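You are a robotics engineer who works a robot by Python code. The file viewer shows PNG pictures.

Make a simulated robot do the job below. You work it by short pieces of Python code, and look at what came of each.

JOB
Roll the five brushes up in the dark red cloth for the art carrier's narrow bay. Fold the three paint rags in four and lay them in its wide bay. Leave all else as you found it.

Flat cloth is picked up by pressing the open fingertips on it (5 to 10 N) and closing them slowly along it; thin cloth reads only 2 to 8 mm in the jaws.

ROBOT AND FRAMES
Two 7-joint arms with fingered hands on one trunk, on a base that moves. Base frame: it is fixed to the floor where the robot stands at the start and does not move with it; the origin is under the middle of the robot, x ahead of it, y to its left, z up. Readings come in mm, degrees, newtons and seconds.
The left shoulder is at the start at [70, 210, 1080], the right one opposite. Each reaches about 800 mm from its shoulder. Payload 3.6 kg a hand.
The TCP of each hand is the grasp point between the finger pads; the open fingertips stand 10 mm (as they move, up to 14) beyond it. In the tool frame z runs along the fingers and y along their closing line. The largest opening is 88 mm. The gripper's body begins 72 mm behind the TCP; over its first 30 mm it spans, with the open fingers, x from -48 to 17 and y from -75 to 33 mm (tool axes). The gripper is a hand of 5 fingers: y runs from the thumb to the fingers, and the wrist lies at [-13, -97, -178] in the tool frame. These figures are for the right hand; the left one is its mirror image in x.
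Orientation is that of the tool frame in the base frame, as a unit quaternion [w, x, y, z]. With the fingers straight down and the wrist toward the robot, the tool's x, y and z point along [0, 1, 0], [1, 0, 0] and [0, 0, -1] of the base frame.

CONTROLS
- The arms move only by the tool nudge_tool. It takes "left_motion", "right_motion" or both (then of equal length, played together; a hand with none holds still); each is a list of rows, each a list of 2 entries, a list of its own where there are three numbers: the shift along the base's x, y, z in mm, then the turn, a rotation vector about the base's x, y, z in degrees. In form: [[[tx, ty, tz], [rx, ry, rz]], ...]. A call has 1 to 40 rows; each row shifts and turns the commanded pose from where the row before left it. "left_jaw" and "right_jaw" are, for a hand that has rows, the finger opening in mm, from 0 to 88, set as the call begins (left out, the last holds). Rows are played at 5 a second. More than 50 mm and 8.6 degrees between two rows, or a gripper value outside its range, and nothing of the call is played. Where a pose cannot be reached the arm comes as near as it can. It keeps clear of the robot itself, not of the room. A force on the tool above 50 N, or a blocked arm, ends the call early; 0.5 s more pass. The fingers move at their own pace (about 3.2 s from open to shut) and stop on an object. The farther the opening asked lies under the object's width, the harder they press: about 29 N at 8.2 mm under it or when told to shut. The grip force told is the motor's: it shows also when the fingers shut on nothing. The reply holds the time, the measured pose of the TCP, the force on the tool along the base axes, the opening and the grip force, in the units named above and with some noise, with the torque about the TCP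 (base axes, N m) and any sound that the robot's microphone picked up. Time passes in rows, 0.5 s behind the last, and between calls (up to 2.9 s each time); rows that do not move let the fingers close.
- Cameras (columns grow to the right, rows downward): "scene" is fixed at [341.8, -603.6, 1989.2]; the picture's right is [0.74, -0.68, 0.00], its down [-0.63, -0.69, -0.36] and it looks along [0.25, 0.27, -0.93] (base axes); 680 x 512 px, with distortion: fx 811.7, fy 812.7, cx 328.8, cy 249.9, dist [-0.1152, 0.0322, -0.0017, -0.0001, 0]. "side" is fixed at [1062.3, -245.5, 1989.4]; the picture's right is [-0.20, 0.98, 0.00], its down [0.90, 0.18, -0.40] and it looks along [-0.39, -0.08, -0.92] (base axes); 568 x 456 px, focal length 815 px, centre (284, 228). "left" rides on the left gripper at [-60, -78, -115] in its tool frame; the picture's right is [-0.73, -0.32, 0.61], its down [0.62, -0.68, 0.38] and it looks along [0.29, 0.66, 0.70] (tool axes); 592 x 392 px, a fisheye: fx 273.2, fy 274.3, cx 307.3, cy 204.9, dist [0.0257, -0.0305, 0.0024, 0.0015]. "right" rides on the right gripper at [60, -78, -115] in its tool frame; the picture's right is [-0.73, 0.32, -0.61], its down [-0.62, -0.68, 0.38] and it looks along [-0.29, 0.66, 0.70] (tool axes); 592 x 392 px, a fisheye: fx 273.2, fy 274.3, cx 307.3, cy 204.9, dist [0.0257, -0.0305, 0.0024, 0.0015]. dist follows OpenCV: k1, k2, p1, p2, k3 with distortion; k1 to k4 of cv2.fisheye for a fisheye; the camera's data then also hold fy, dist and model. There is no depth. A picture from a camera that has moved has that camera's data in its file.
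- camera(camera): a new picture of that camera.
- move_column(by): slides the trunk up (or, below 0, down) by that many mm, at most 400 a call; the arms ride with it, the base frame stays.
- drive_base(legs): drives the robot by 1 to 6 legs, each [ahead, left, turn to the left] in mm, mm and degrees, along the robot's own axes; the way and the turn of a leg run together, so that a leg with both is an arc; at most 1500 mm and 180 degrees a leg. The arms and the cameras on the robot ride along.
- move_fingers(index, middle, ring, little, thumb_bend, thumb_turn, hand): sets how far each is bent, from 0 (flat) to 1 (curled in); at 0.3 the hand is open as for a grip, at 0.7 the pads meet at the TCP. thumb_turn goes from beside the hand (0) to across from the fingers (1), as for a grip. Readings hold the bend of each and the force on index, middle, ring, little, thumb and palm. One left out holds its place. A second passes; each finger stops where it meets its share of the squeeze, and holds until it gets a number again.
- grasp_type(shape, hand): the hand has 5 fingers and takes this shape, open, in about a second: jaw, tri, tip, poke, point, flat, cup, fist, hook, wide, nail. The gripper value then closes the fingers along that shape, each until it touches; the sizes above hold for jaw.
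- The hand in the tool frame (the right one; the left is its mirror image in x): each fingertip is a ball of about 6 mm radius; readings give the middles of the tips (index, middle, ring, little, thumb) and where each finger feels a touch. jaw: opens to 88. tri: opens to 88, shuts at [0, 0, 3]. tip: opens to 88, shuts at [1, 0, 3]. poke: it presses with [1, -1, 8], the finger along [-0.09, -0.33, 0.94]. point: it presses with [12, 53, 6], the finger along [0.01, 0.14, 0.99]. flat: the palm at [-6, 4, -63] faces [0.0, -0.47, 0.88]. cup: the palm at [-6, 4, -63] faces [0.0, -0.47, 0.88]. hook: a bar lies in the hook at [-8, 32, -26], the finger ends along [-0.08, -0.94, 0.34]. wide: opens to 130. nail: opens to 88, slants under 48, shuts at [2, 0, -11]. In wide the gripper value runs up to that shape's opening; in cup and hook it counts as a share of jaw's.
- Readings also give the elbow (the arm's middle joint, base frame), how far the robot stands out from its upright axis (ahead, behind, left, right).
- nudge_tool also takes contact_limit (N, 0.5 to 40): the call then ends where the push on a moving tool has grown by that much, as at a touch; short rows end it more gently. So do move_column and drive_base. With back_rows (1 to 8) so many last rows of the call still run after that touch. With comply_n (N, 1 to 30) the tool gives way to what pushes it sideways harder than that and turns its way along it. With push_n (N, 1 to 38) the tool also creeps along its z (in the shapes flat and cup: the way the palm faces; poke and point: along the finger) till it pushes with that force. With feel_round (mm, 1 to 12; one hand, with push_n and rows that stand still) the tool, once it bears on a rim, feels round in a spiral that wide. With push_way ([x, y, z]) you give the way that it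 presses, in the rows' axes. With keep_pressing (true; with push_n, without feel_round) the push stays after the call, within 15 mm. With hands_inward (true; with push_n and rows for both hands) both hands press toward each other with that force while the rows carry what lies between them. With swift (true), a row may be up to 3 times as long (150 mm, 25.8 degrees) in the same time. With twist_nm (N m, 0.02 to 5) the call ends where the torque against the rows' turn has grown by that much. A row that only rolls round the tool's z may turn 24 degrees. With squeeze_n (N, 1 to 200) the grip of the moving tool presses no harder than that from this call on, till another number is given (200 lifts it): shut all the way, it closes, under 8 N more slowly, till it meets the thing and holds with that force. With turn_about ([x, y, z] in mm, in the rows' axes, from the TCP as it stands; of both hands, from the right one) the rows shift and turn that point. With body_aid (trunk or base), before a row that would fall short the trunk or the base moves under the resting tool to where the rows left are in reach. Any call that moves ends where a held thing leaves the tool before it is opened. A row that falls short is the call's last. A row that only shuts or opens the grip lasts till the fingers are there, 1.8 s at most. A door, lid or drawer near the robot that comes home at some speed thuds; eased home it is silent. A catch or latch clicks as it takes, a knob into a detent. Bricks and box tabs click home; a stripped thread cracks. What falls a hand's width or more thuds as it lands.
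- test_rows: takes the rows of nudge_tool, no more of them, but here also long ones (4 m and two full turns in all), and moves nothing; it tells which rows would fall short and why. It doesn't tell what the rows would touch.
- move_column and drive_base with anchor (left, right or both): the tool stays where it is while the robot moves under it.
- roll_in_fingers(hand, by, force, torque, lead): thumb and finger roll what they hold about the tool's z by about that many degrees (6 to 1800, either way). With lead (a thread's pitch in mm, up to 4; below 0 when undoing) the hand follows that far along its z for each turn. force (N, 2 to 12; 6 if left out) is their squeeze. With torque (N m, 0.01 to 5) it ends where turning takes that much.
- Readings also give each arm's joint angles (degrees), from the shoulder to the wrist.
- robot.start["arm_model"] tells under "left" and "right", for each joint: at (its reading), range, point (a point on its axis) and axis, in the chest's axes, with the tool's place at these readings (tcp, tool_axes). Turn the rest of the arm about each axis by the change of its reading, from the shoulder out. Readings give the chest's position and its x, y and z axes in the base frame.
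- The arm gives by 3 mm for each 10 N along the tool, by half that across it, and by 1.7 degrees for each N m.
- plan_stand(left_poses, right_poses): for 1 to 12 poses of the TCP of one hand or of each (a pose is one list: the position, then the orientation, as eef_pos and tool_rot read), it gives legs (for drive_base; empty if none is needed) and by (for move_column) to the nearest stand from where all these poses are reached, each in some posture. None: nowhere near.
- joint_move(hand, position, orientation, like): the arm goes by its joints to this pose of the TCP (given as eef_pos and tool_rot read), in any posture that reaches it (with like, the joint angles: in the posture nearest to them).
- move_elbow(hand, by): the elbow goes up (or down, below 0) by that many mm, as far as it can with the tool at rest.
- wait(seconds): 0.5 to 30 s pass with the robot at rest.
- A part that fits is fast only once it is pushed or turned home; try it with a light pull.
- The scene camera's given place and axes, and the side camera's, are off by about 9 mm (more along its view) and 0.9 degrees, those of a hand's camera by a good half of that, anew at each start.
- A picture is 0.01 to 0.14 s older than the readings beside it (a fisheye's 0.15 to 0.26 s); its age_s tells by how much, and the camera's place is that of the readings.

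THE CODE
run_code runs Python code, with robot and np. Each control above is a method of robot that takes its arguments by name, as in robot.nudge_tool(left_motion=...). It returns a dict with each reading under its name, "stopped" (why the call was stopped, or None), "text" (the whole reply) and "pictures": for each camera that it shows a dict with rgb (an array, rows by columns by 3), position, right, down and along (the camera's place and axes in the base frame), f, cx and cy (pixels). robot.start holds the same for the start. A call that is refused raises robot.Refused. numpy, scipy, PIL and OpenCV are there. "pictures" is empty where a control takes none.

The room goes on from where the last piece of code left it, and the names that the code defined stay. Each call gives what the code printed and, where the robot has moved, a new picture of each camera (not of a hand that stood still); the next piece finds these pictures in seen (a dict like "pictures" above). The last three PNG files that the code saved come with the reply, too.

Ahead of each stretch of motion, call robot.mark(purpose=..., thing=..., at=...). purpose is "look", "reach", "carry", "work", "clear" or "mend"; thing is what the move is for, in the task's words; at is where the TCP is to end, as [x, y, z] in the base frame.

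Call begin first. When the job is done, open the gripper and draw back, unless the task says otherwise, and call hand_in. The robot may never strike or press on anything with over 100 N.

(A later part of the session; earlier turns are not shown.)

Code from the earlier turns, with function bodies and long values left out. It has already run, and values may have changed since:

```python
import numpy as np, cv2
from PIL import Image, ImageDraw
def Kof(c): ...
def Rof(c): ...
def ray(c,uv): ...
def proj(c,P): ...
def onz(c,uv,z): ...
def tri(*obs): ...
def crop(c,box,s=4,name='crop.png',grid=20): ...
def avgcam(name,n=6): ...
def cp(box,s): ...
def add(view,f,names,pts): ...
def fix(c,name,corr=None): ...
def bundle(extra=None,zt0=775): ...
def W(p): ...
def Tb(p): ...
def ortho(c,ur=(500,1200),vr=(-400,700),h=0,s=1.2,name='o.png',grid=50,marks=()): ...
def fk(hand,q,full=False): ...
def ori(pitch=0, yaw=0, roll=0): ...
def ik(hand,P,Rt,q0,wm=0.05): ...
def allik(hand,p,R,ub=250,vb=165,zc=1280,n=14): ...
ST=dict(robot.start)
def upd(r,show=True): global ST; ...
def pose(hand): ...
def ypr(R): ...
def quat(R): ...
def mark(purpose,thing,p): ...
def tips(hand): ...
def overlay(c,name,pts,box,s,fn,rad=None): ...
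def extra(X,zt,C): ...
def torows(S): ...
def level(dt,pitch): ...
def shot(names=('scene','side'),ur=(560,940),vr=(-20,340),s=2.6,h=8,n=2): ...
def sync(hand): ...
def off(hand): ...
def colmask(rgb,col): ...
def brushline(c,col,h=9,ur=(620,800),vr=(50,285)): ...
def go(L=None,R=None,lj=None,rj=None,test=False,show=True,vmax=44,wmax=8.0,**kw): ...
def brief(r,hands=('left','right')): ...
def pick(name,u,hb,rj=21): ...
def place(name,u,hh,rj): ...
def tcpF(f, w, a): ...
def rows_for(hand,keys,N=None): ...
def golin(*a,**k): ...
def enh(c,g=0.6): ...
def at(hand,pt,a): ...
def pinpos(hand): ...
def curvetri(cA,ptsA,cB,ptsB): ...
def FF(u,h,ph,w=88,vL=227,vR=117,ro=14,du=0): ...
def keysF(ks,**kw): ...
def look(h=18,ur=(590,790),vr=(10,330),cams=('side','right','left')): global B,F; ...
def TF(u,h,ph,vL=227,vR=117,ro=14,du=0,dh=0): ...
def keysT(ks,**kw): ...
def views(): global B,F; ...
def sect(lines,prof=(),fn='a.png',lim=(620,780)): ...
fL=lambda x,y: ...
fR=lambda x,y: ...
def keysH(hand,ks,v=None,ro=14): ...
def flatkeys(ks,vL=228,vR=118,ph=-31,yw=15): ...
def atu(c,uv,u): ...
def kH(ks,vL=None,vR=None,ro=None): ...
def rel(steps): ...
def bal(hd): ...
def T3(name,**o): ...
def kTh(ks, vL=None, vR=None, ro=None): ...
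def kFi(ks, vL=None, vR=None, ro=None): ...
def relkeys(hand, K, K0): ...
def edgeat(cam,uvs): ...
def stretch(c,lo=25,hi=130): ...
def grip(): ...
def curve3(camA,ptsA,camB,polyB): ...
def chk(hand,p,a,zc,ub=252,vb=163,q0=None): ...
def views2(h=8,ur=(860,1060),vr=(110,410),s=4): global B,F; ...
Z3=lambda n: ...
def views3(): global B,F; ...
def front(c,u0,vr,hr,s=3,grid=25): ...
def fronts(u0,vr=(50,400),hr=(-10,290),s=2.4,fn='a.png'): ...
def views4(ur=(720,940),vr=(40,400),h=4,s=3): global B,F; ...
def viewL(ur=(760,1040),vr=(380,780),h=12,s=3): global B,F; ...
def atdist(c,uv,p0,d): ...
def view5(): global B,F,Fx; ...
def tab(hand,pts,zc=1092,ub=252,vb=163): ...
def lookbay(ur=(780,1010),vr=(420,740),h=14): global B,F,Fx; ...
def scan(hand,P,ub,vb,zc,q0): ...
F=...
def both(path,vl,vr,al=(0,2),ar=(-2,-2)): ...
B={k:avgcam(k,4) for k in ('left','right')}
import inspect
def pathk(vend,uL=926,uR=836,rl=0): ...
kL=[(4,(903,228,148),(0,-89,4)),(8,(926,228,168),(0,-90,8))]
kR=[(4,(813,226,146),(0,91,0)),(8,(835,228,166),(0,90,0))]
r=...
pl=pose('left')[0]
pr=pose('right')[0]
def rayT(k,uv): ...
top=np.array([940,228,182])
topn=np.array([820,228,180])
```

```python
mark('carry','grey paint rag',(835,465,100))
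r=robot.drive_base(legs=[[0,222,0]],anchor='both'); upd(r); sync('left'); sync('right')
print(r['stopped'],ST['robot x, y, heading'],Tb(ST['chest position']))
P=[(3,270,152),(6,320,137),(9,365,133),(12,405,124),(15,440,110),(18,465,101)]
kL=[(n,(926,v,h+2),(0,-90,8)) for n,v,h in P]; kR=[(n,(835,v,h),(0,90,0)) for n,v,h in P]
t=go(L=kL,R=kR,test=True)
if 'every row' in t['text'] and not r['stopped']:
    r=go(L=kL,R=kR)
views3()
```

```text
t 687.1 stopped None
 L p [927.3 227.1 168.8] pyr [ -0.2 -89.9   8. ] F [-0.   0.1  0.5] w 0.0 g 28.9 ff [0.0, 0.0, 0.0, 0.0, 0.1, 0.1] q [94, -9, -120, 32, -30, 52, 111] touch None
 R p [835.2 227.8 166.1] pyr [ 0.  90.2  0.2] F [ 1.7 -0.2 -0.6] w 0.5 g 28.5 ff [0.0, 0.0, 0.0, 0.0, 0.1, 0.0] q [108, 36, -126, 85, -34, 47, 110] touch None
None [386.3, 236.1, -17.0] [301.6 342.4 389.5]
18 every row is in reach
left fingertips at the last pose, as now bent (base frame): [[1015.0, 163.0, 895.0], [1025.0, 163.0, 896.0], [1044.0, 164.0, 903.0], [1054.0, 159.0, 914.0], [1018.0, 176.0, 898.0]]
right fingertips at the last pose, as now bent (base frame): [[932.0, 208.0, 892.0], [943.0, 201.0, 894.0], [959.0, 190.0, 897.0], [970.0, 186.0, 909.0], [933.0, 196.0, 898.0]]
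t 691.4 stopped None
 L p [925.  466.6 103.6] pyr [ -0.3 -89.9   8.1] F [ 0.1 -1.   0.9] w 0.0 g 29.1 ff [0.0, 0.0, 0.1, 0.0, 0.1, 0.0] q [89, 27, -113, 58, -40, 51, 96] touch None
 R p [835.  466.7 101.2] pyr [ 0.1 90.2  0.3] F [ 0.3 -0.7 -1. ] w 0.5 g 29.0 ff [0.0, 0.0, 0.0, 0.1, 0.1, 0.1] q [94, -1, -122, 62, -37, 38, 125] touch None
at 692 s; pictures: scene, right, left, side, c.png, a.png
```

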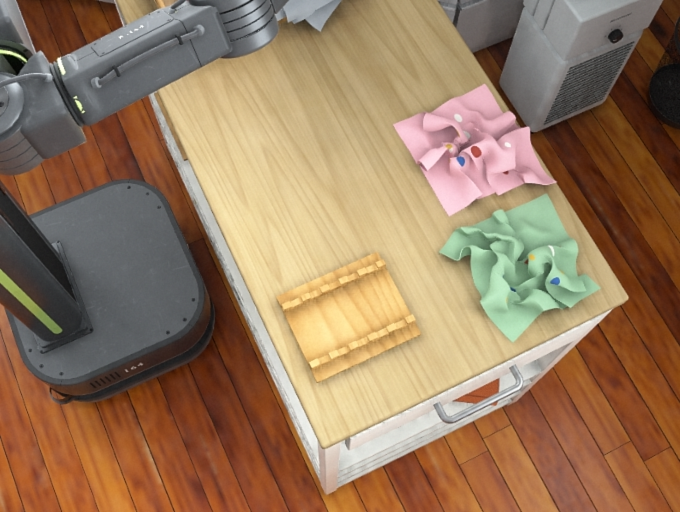

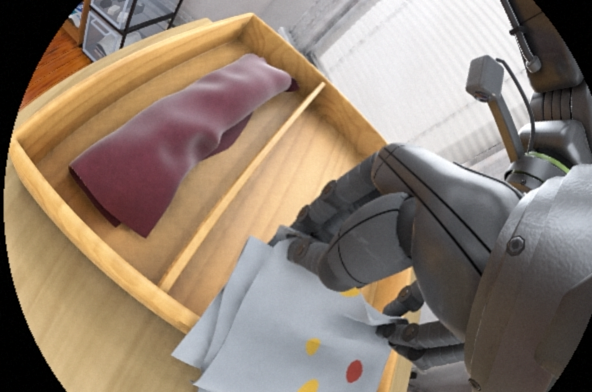

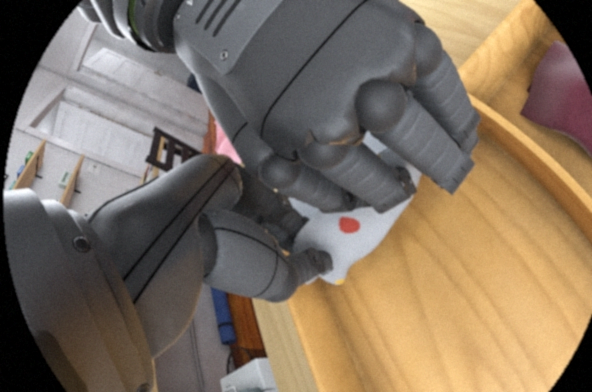

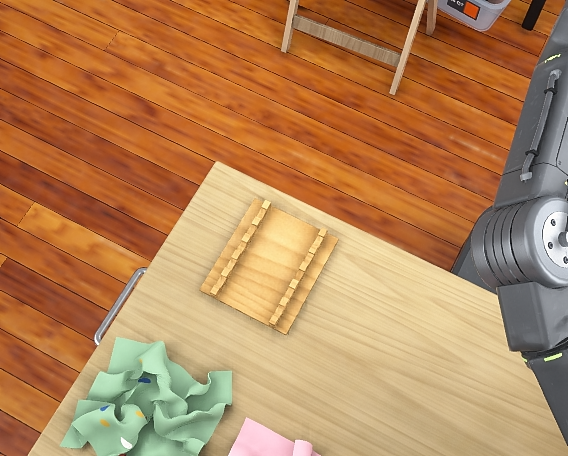

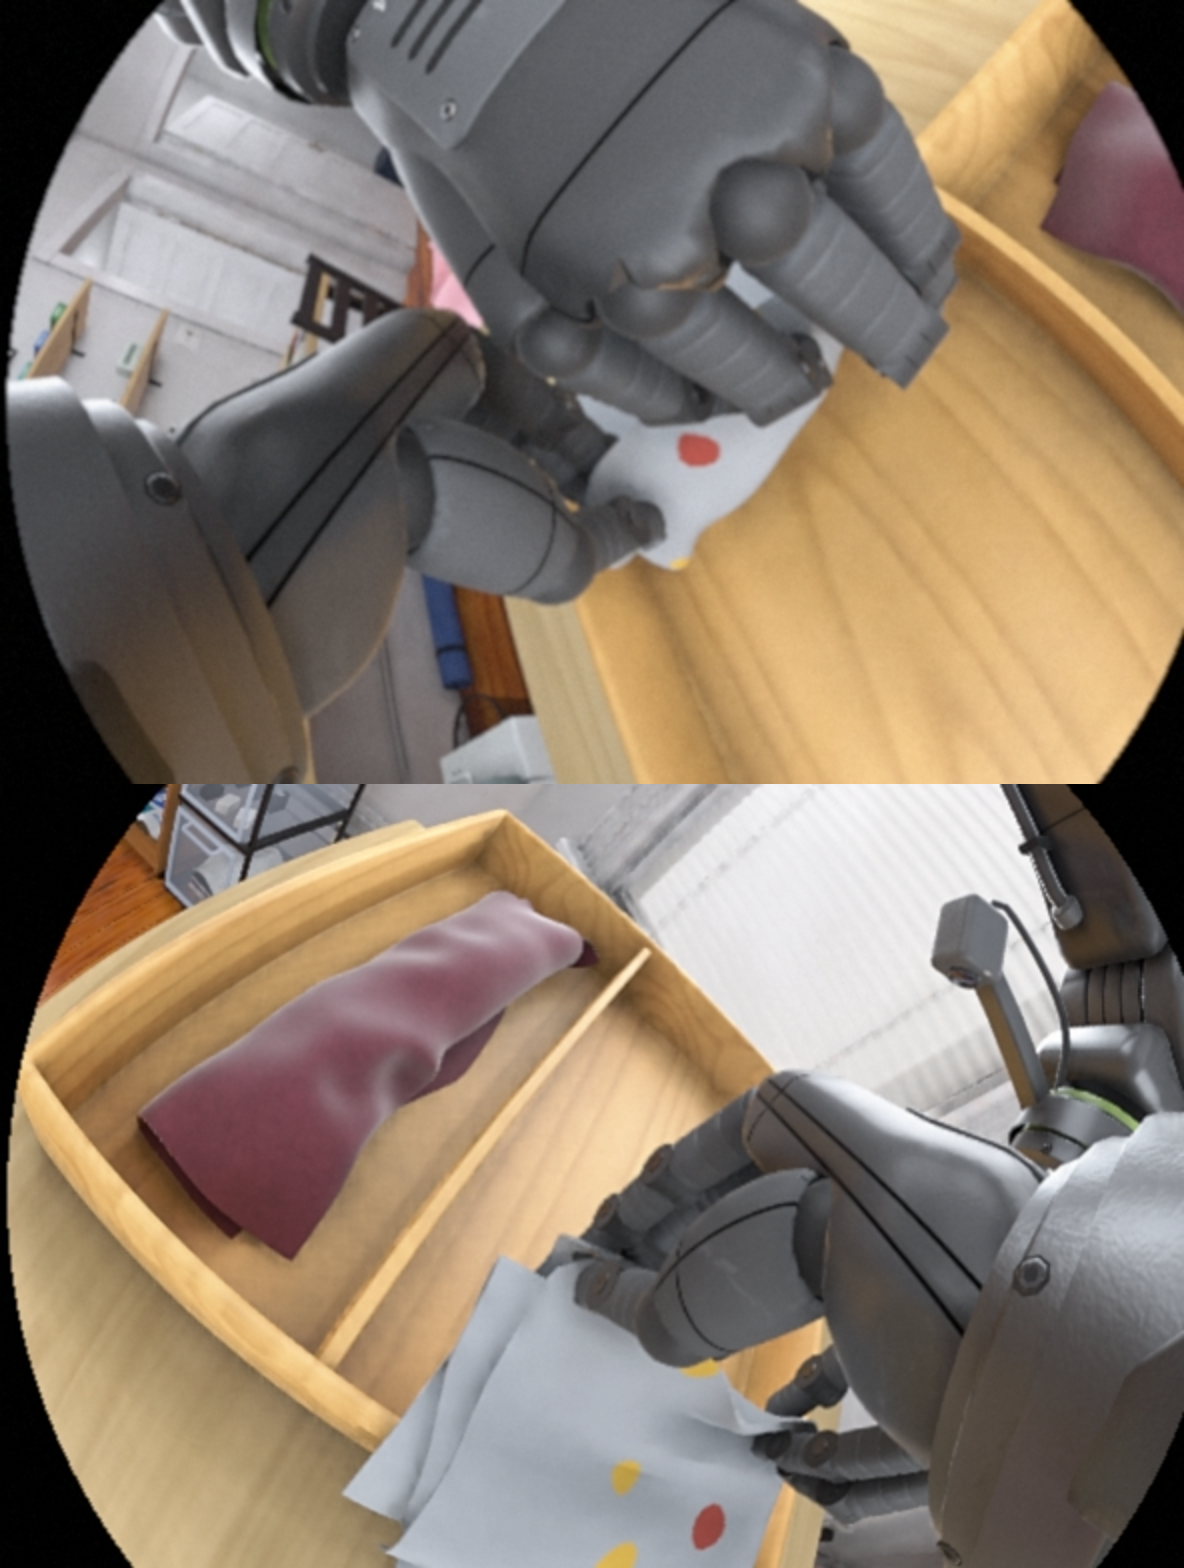

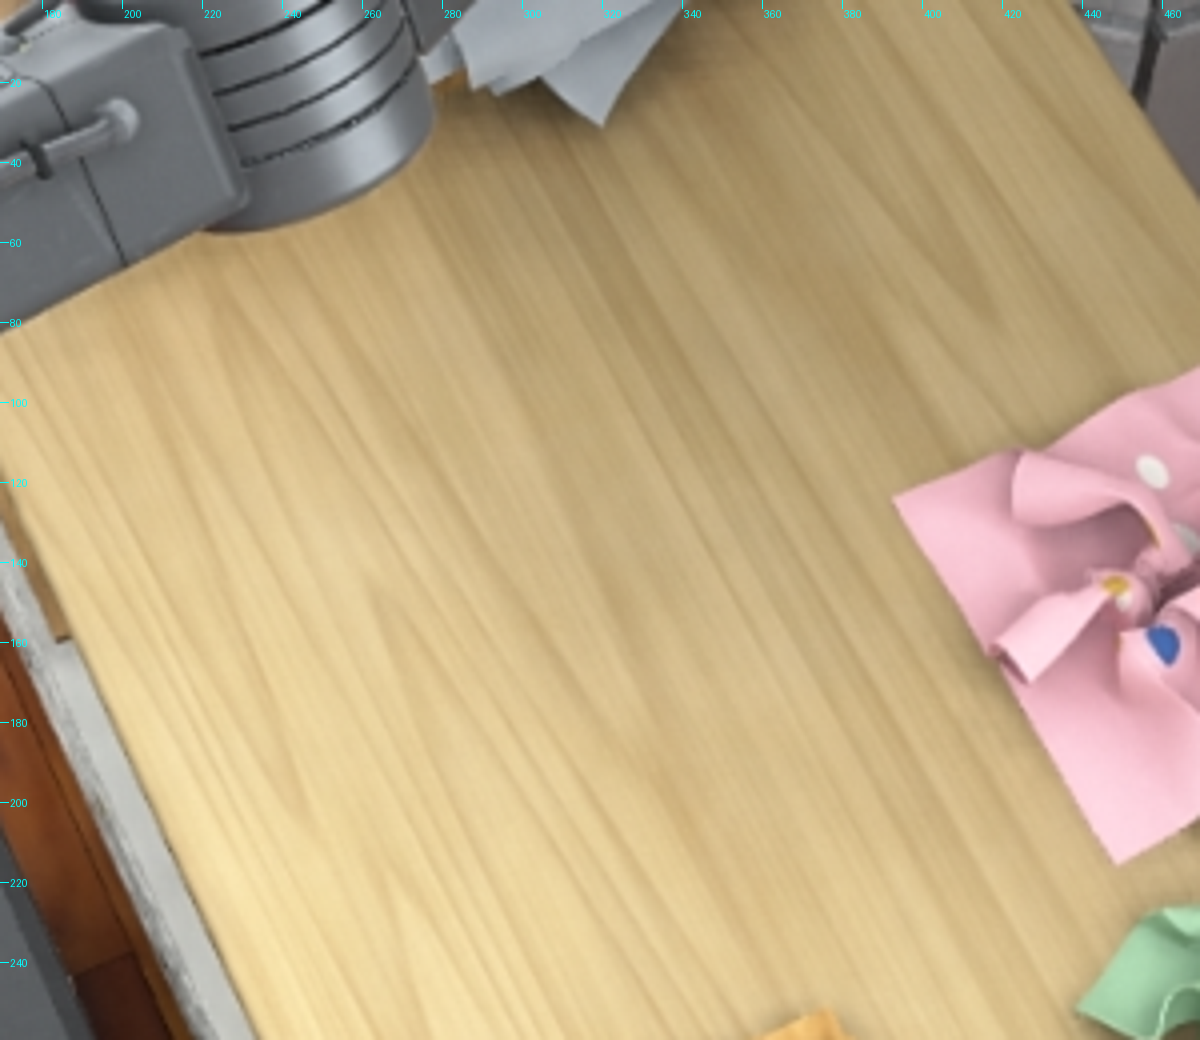

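```python
mark('carry','grey paint rag',(835,622,100))
r=robot.drive_base(legs=[[0,156,0]]); upd(r); sync('left'); sync('right')
print(r['stopped'],ST['robot x, y, heading'],Tb(ST['chest position']))
lookbay()
Image.fromarray(enh(B['right'],.9)['rgb']).resize((1184,784),Image.BICUBIC).save('b.png')
```

```text
t 693.8 stopped None
 L p [924.8 621.4 103.2] pyr [ -0.1 -89.9   8. ] F [0.4 1.2 1. ] w 0.0 g 29.2 ff [0.1, 0.0, 0.0, 0.1, 0.1, 0.0] q [89, 27, -113, 58, -40, 51, 96] touch None
 R p [835.  620.9 101.1] pyr [ 0.1 90.2  0.2] F [ 0.7 -0.1 -0.8] w 0.5 g 28.8 ff [0.1, 0.0, 0.0, 0.0, 0.0, 0.0] q [94, -1, -122, 62, -37, 38, 125] touch None
None [429.2, 383.3, -17.4] [301.8 498.5 389.8]
at 694 s; pictures: scene, right, left, side, a.png, c.png, b.png
```

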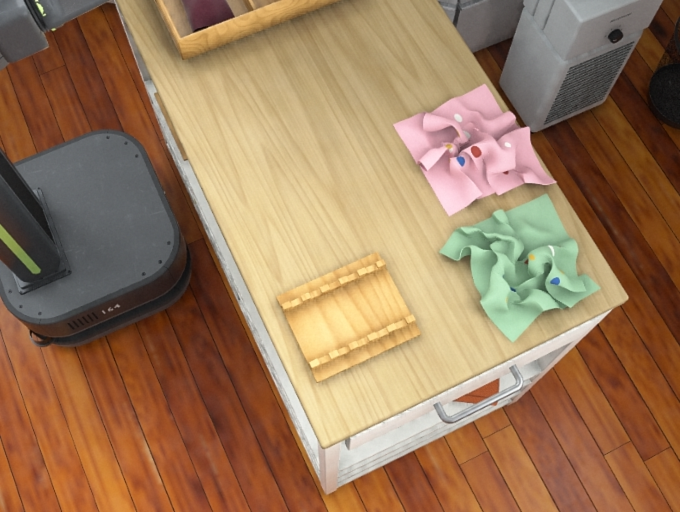

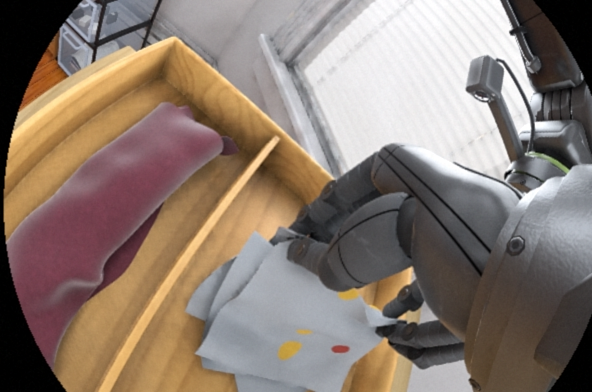

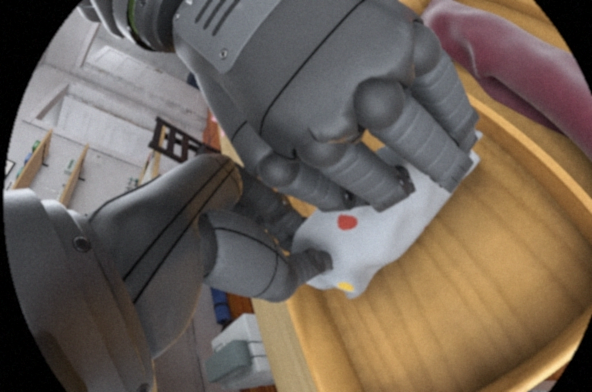

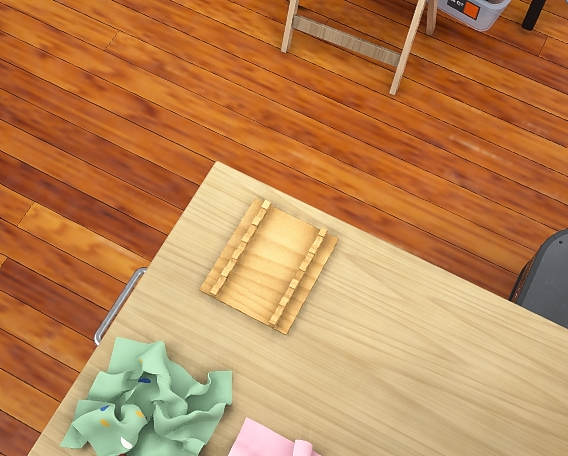

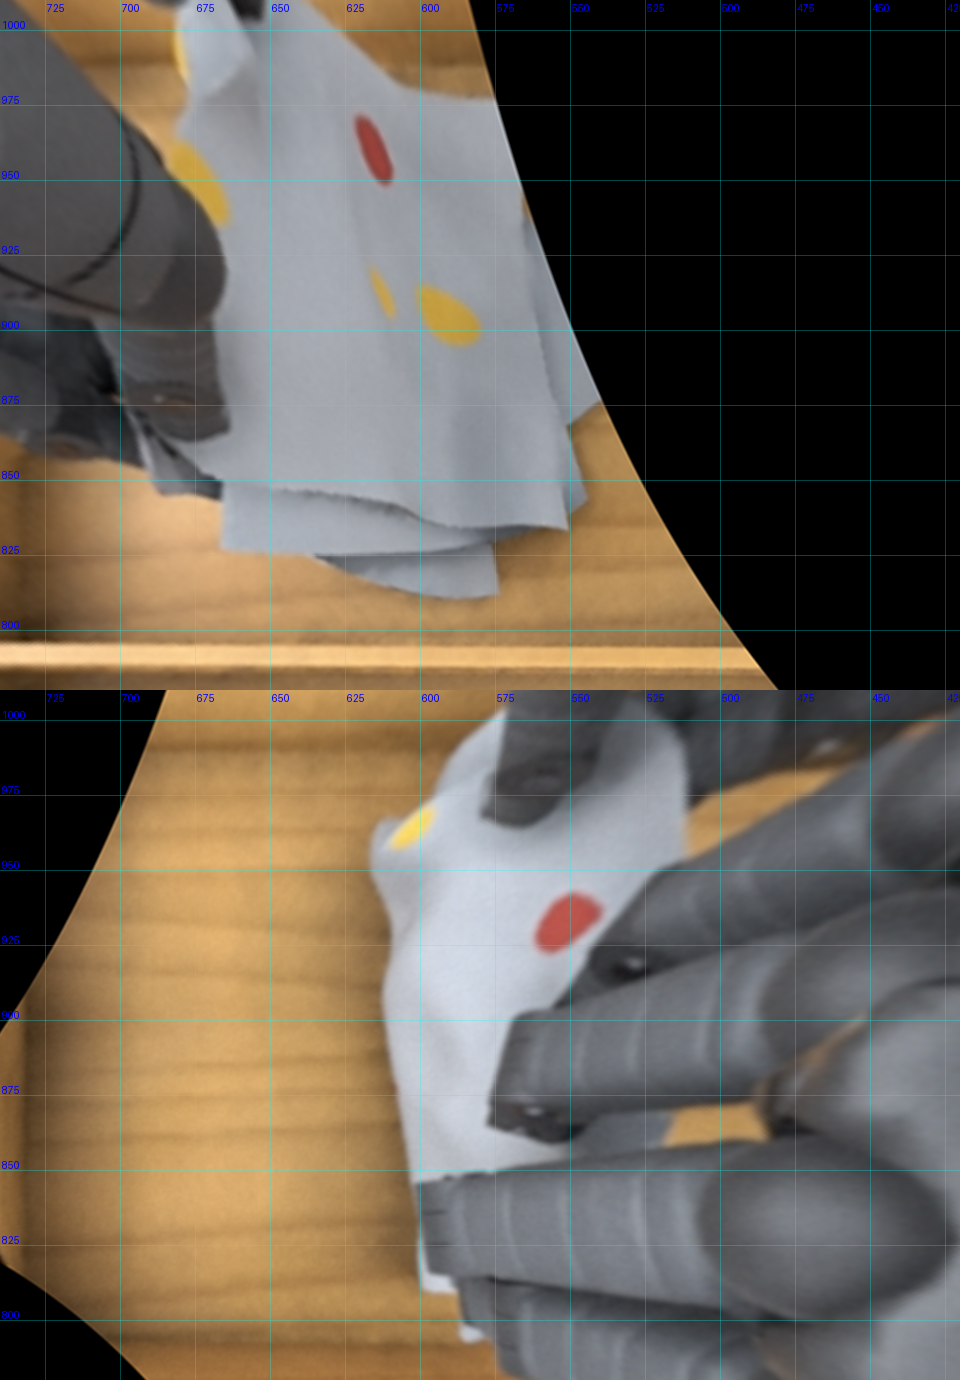

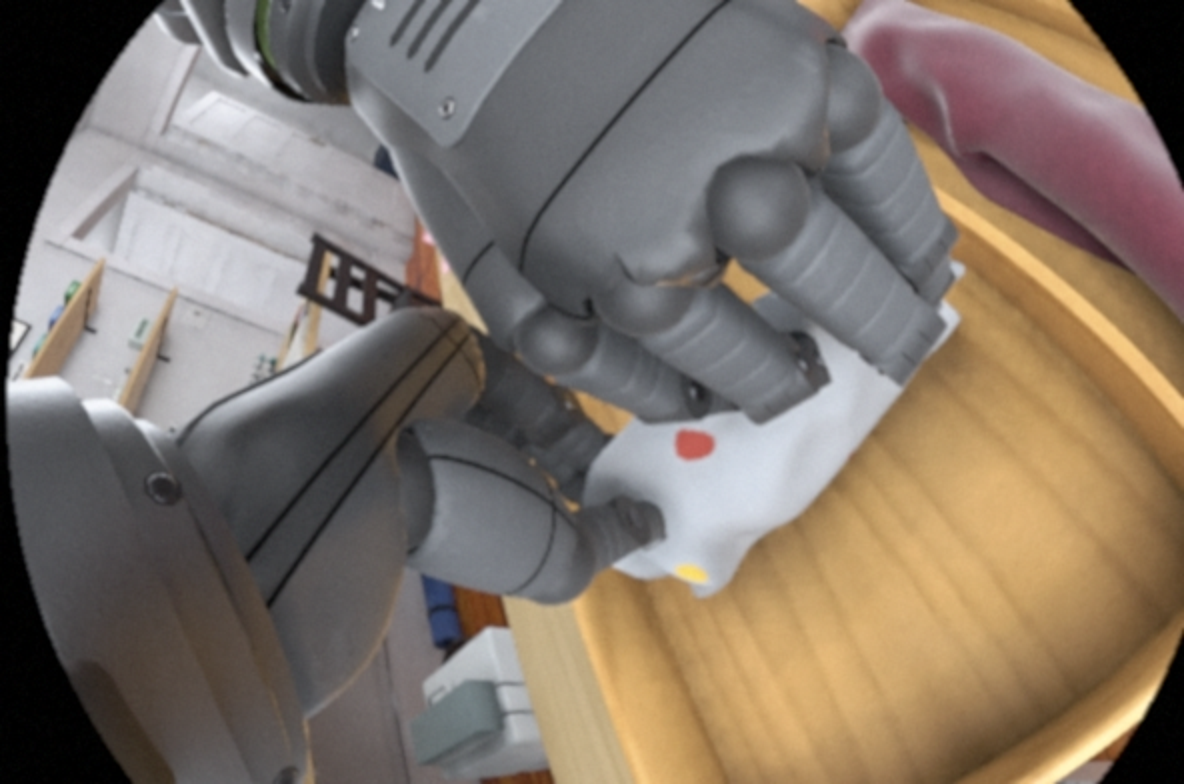

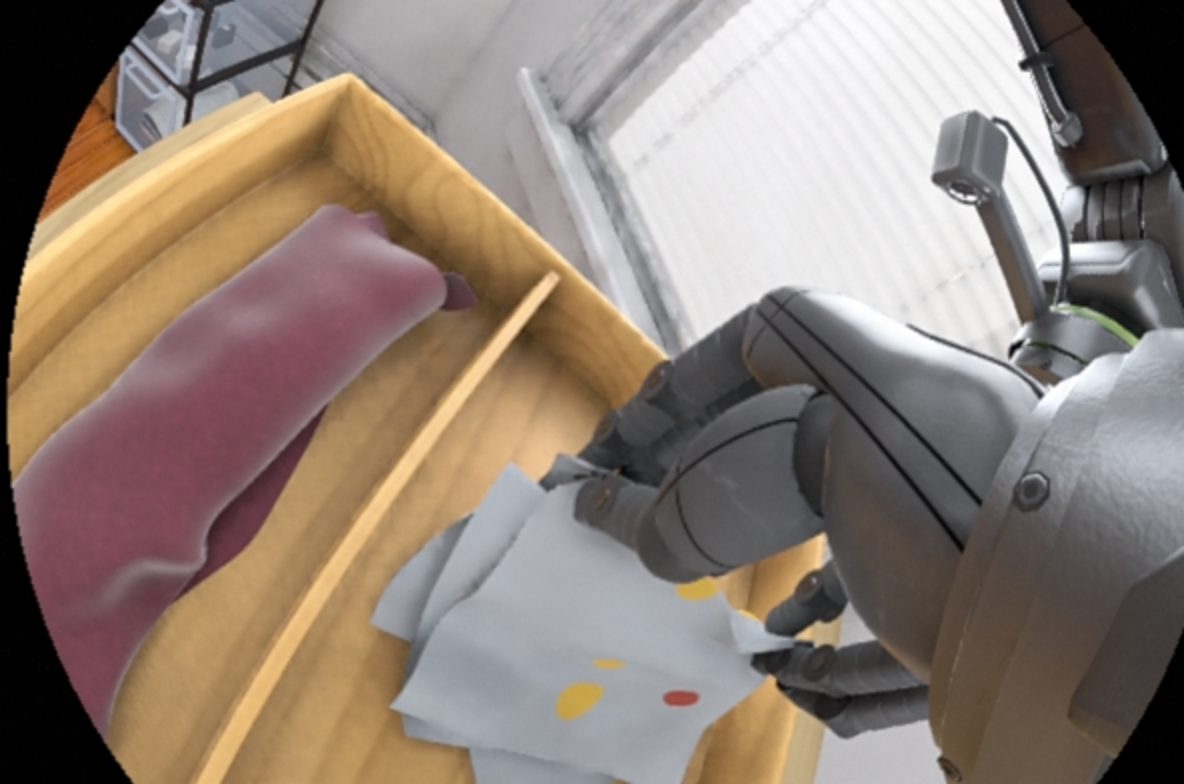

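```python
mark('carry','grey paint rag',(830,688,43))
P=[(3,645,92),(6,667,73),(9,681,55),(11,688,43)]
kL=[(n,(925-4*n/11,v,h+2),(0,-90,8-3*n/11)) for n,v,h in P]; kR=[(n,(835-5*n/11,v,h),(0,90,0)) for n,v,h in P]
t=go(L=kL,R=kR,test=True)
if 'every row' in t['text']:
    r=go(L=kL,R=kR)
lookbay()
Image.fromarray(enh(B['right'],.9)['rgb']).resize((1184,784),Image.BICUBIC).save('b.png')
print(tips('left').round(),tips('right').round())
```

```text
11 every row is in reach
left fingertips at the last pose, as now bent (base frame): [[1077.0, 376.0, 837.0], [1087.0, 376.0, 837.0], [1106.0, 377.0, 843.0], [1117.0, 371.0, 854.0], [1080.0, 389.0, 840.0]]
right fingertips at the last pose, as now bent (base frame): [[993.0, 422.0, 834.0], [1004.0, 414.0, 835.0], [1020.0, 403.0, 838.0], [1031.0, 400.0, 850.0], [994.0, 409.0, 839.0]]
t 697.1 stopped None
 L p [920.6 688.2  45.4] pyr [ -0.  -90.1   5.1] F [-0.1 -0.3  2.6] w 0.0 g 29.3 ff [0.0, 0.0, 0.1, 0.1, 0.0, 0.0] q [81, 28, -110, 45, -37, 59, 84] touch None
 R p [830.1 688.7  42.9] pyr [-0.1 90.2 -0.2] F [ 0.6 -0.6 -0.2] w 0.5 g 28.8 ff [0.0, 0.0, 0.1, 0.0, 0.0, 0.1] q [77, -14, -106, 38, -57, 45, 126] touch None
[[916. 679.  40.]
 [926. 682.  42.]
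 [943. 689.  47.]
 [955. 686.  59.]
 [915. 692.  44.]] [[822. 698.  37.]
 [836. 695.  39.]
 [854. 689.  42.]
 [866. 689.  54.]
 [827. 687.  43.]]
at 697 s; pictures: scene, right, left, side, a.png, c.png, b.png
```

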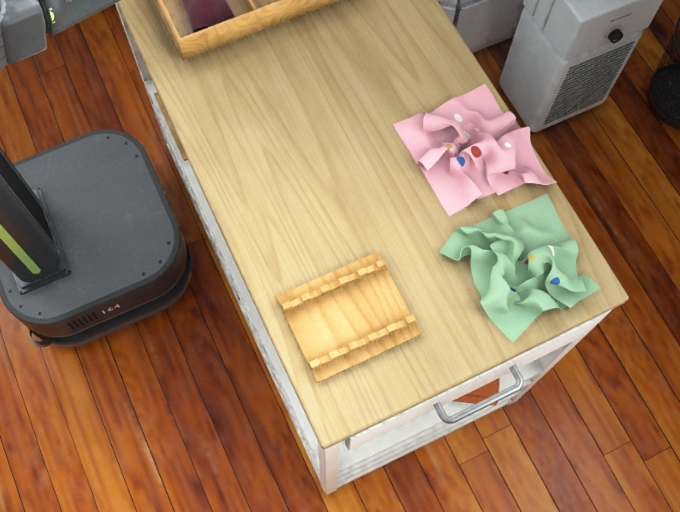

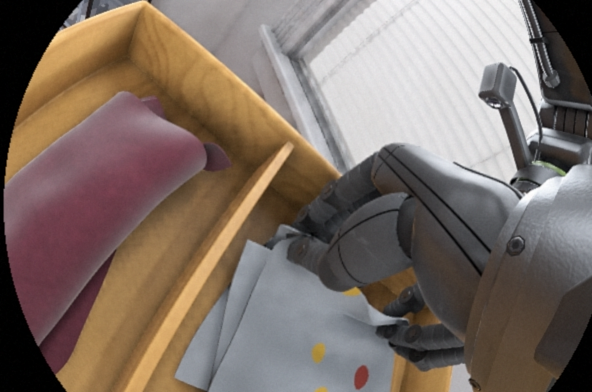

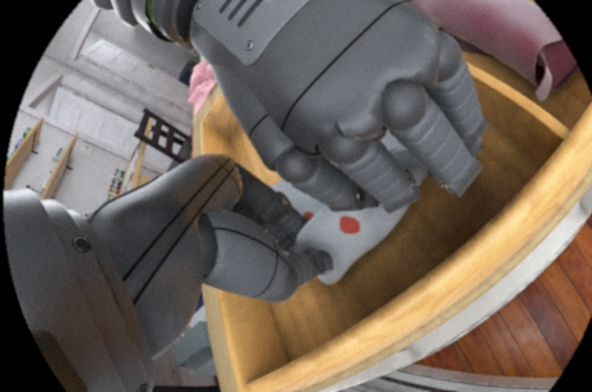

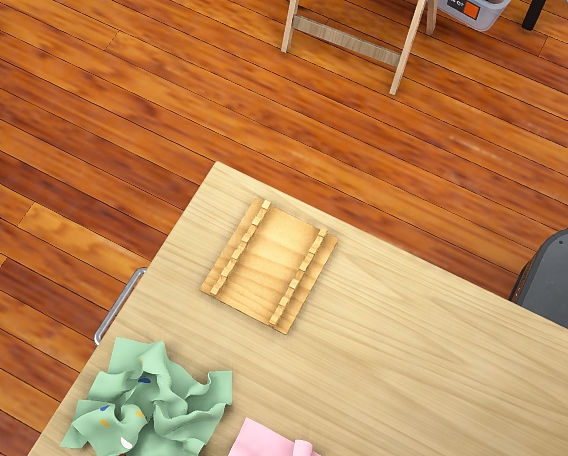

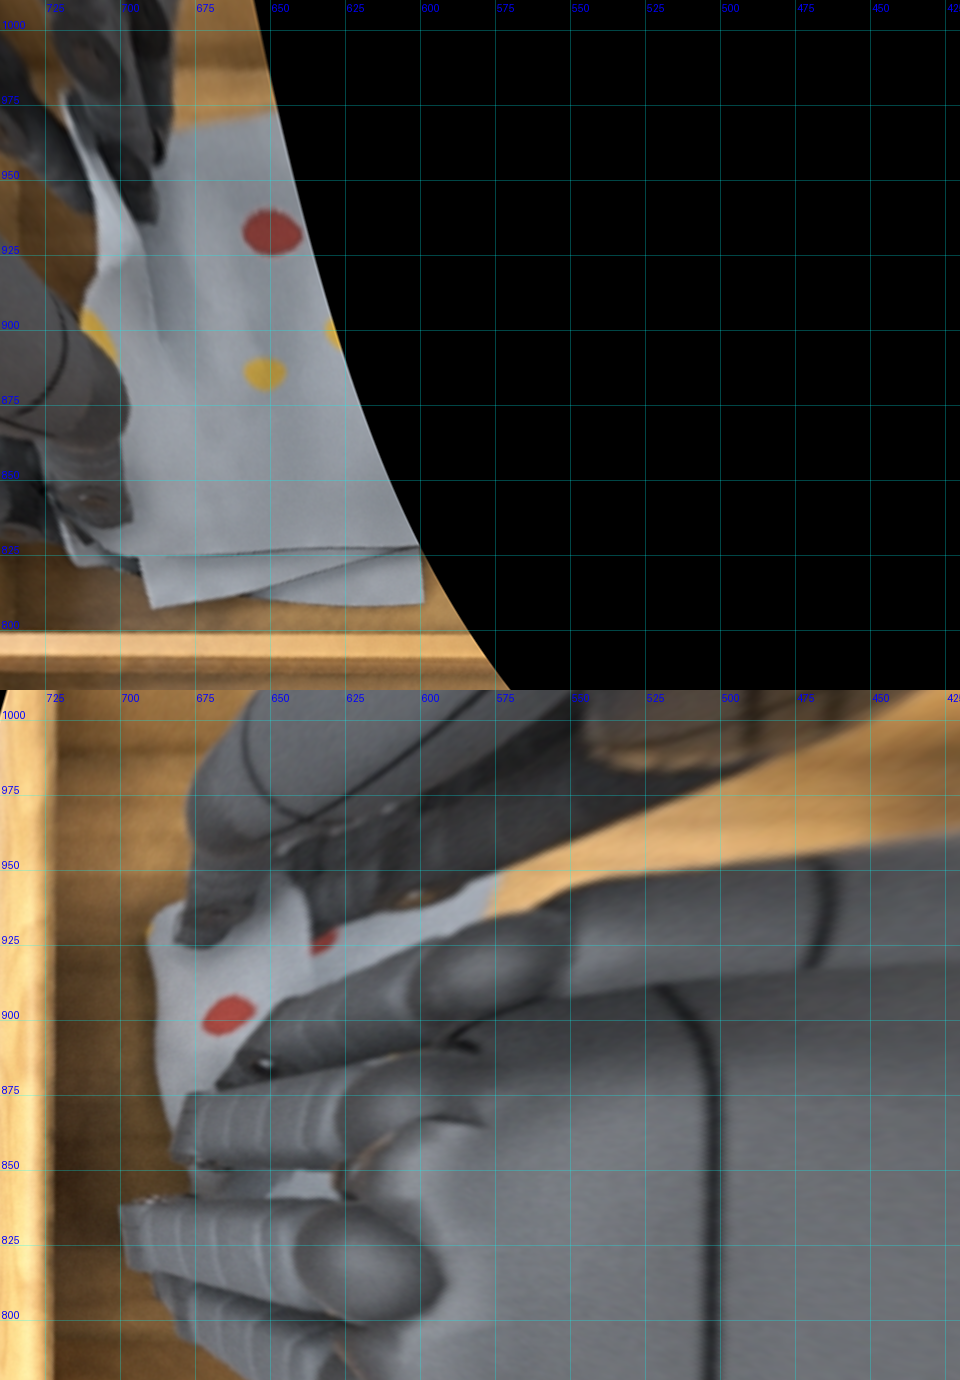

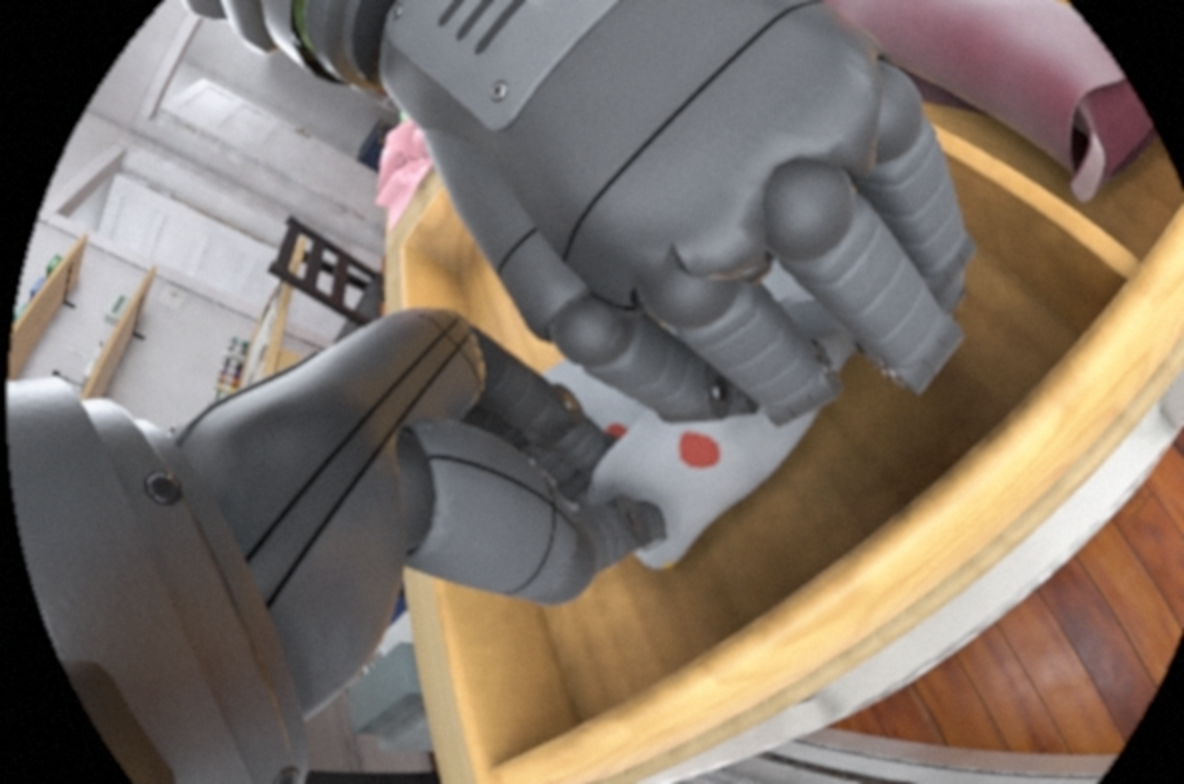

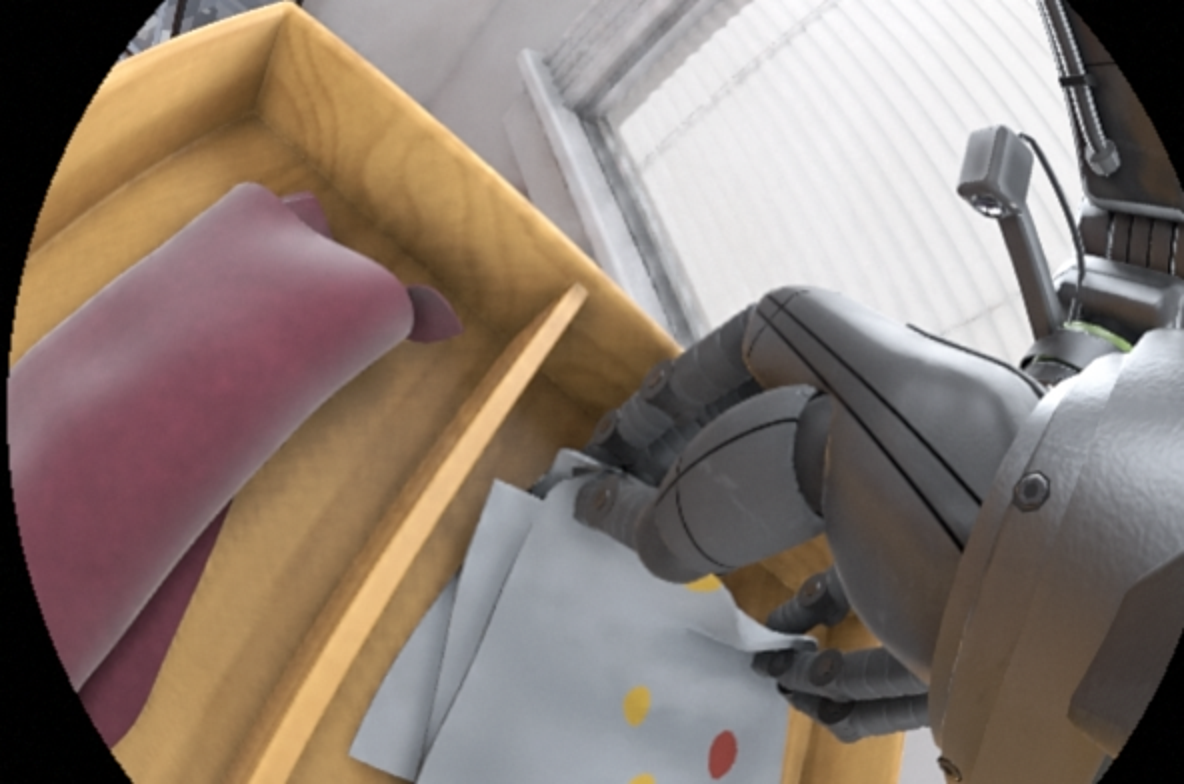

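```python
mark('clear','grey paint rag',(830,690,110))
kL=[(4,(921,690,46),(0,-90,5)),(7,(921,695,62),(0,-90,5)),(12,(923,690,112),(0,-90,6))]
kR=[(4,(830,690,44),(0,90,0)),(7,(830,695,60),(0,90,0)),(12,(830,690,110),(0,90,0))]
t=go(L=kL,R=kR,test=True)
if 'every row' in t['text']:
    r=go(L=kL,R=kR,lj=28,rj=28)
lookbay(vr=(500,760))
Image.fromarray(enh(B['right'],.9)['rgb']).resize((1184,784),Image.BICUBIC).save('b.png')
```

```text
12 every row is in reach
left fingertips at the last pose, as now bent (base frame): [[1079.0, 377.0, 903.0], [1089.0, 377.0, 905.0], [1108.0, 378.0, 910.0], [1119.0, 372.0, 922.0], [1083.0, 390.0, 906.0]]
right fingertips at the last pose, as now bent (base frame): [[994.0, 424.0, 901.0], [1005.0, 416.0, 902.0], [1020.0, 405.0, 905.0], [1032.0, 401.0, 917.0], [995.0, 411.0, 906.0]]
t 700.6 stopped None
 L p [922.4 690.5 111.7] pyr [ -0.4 -90.    6. ] F [ 0.9 -0.   0.6] w 28.1 g 0.0 ff [0.0, 0.0, 0.1, 0.1, 0.0, 0.1] q [89, 33, -110, 54, -39, 60, 91] touch None
 R p [829.4 690.1 110. ] pyr [-0.  90.2 -0.2] F [ 0.3 -0.7 -1.1] w 28.8 g 0.1 ff [0.0, 0.1, 0.0, 0.0, 0.0, 0.0] q [80, -9, -95, 49, -71, 51, 138] touch None
at 701 s; pictures: scene, right, left, side, a.png, c.png, b.png
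```

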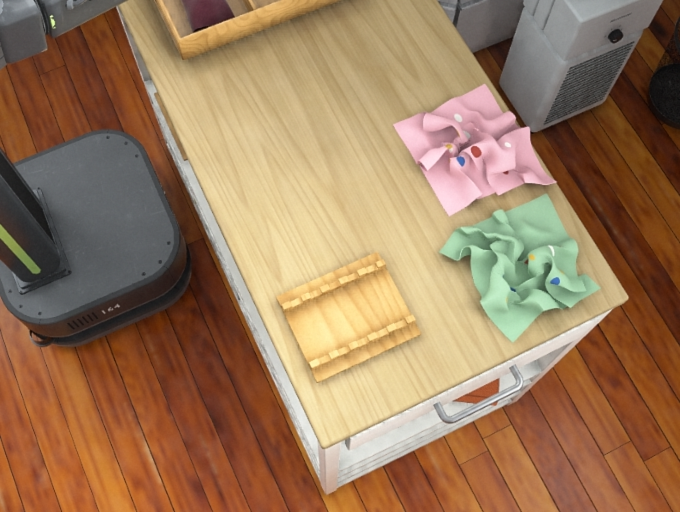

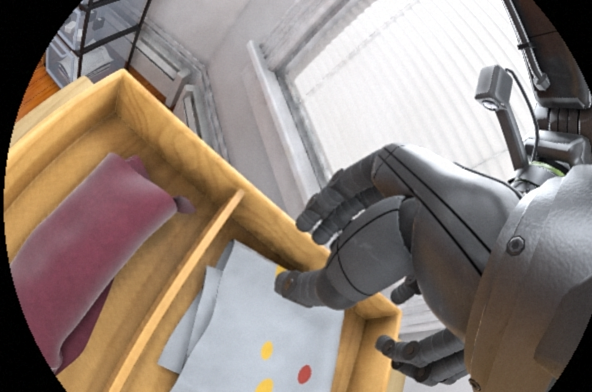

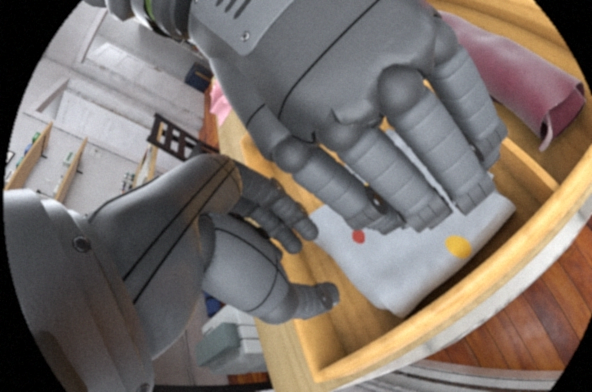

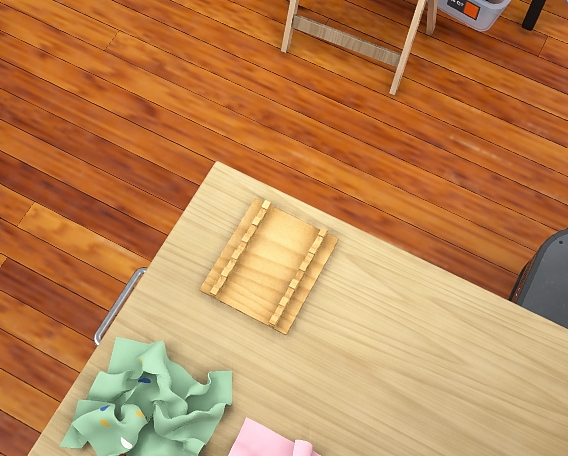

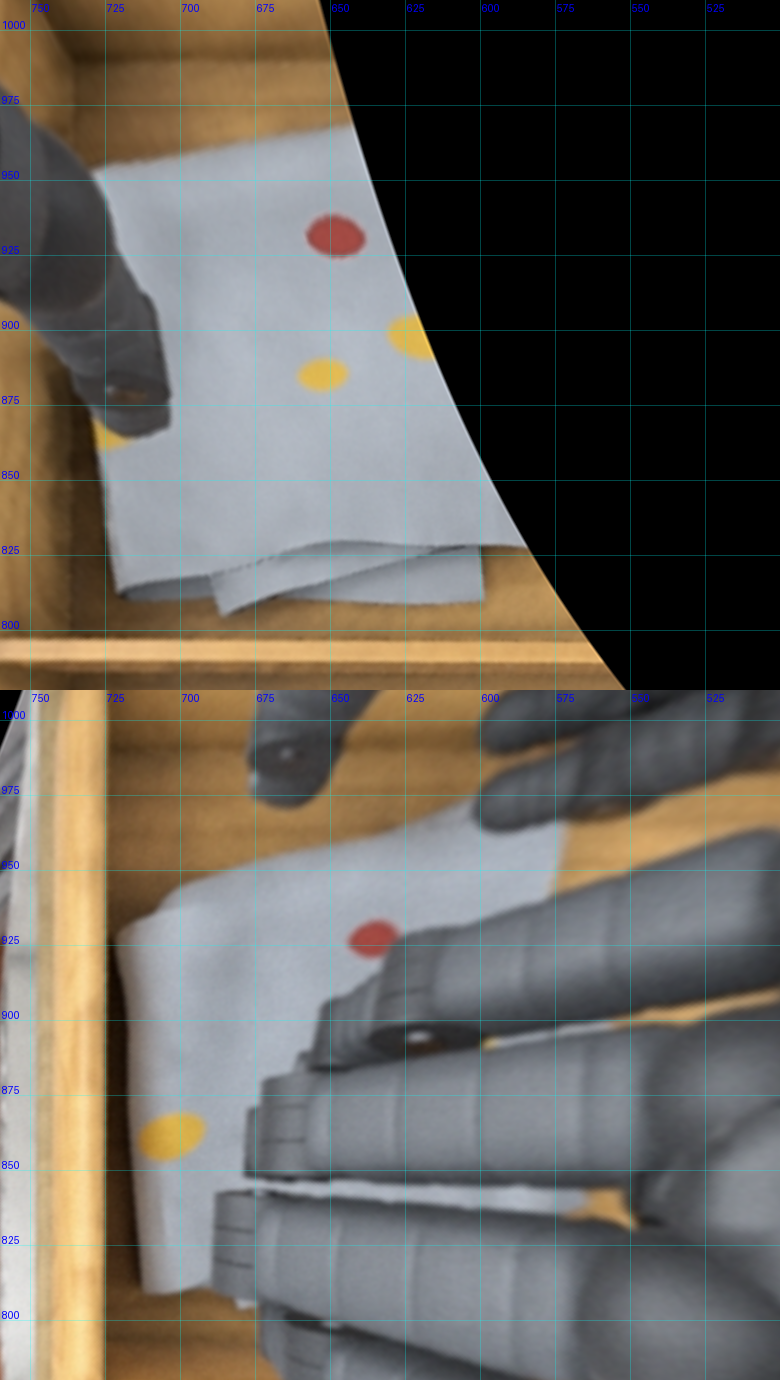

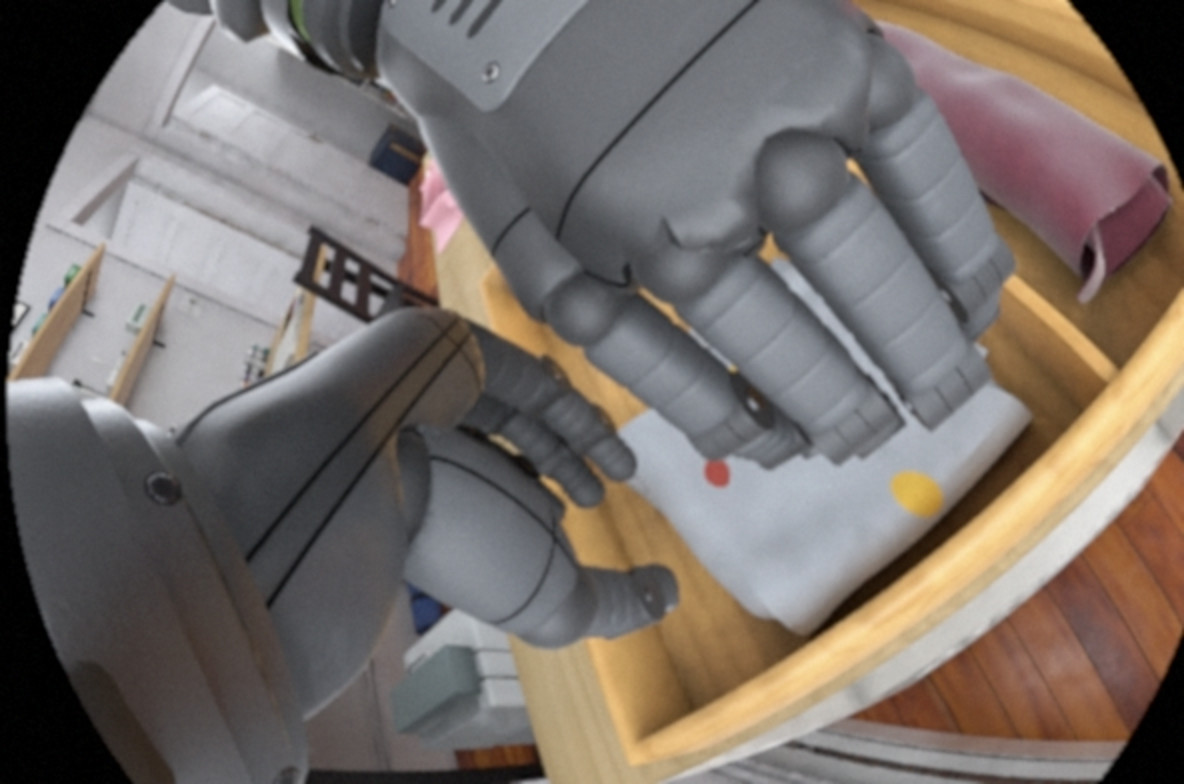

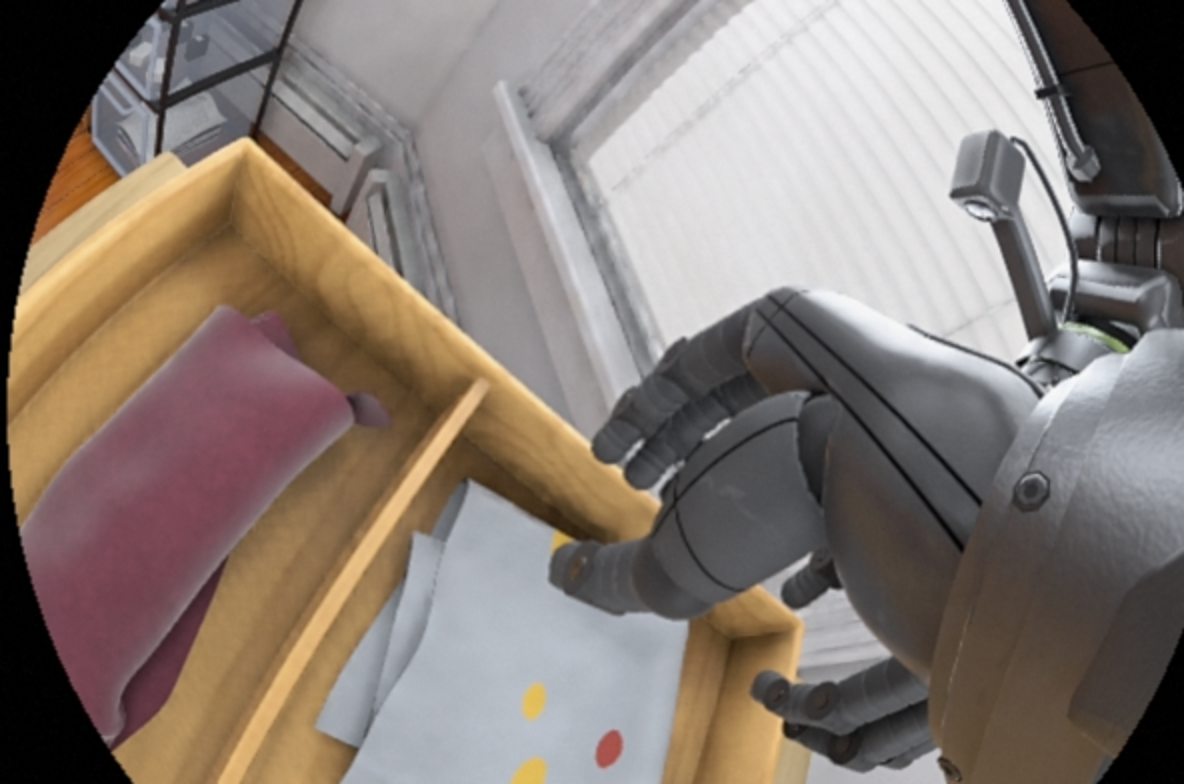

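```python
for k in ('scene','side'): B[k]=avgcam(k,6); F[k]=fix(B[k],k)
Fx=F
ortho(F['scene'],(840,1130),(-330,170),3,2.6,'a.png',25)
crop(B['scene'],(380,70,570,230),6,'b.png',10)
ortho(F['side'],(840,1130),(-330,170),3,2.6,'c.png',25)
```

```text
at 701 s; pictures: a.png, b.png, c.png
```

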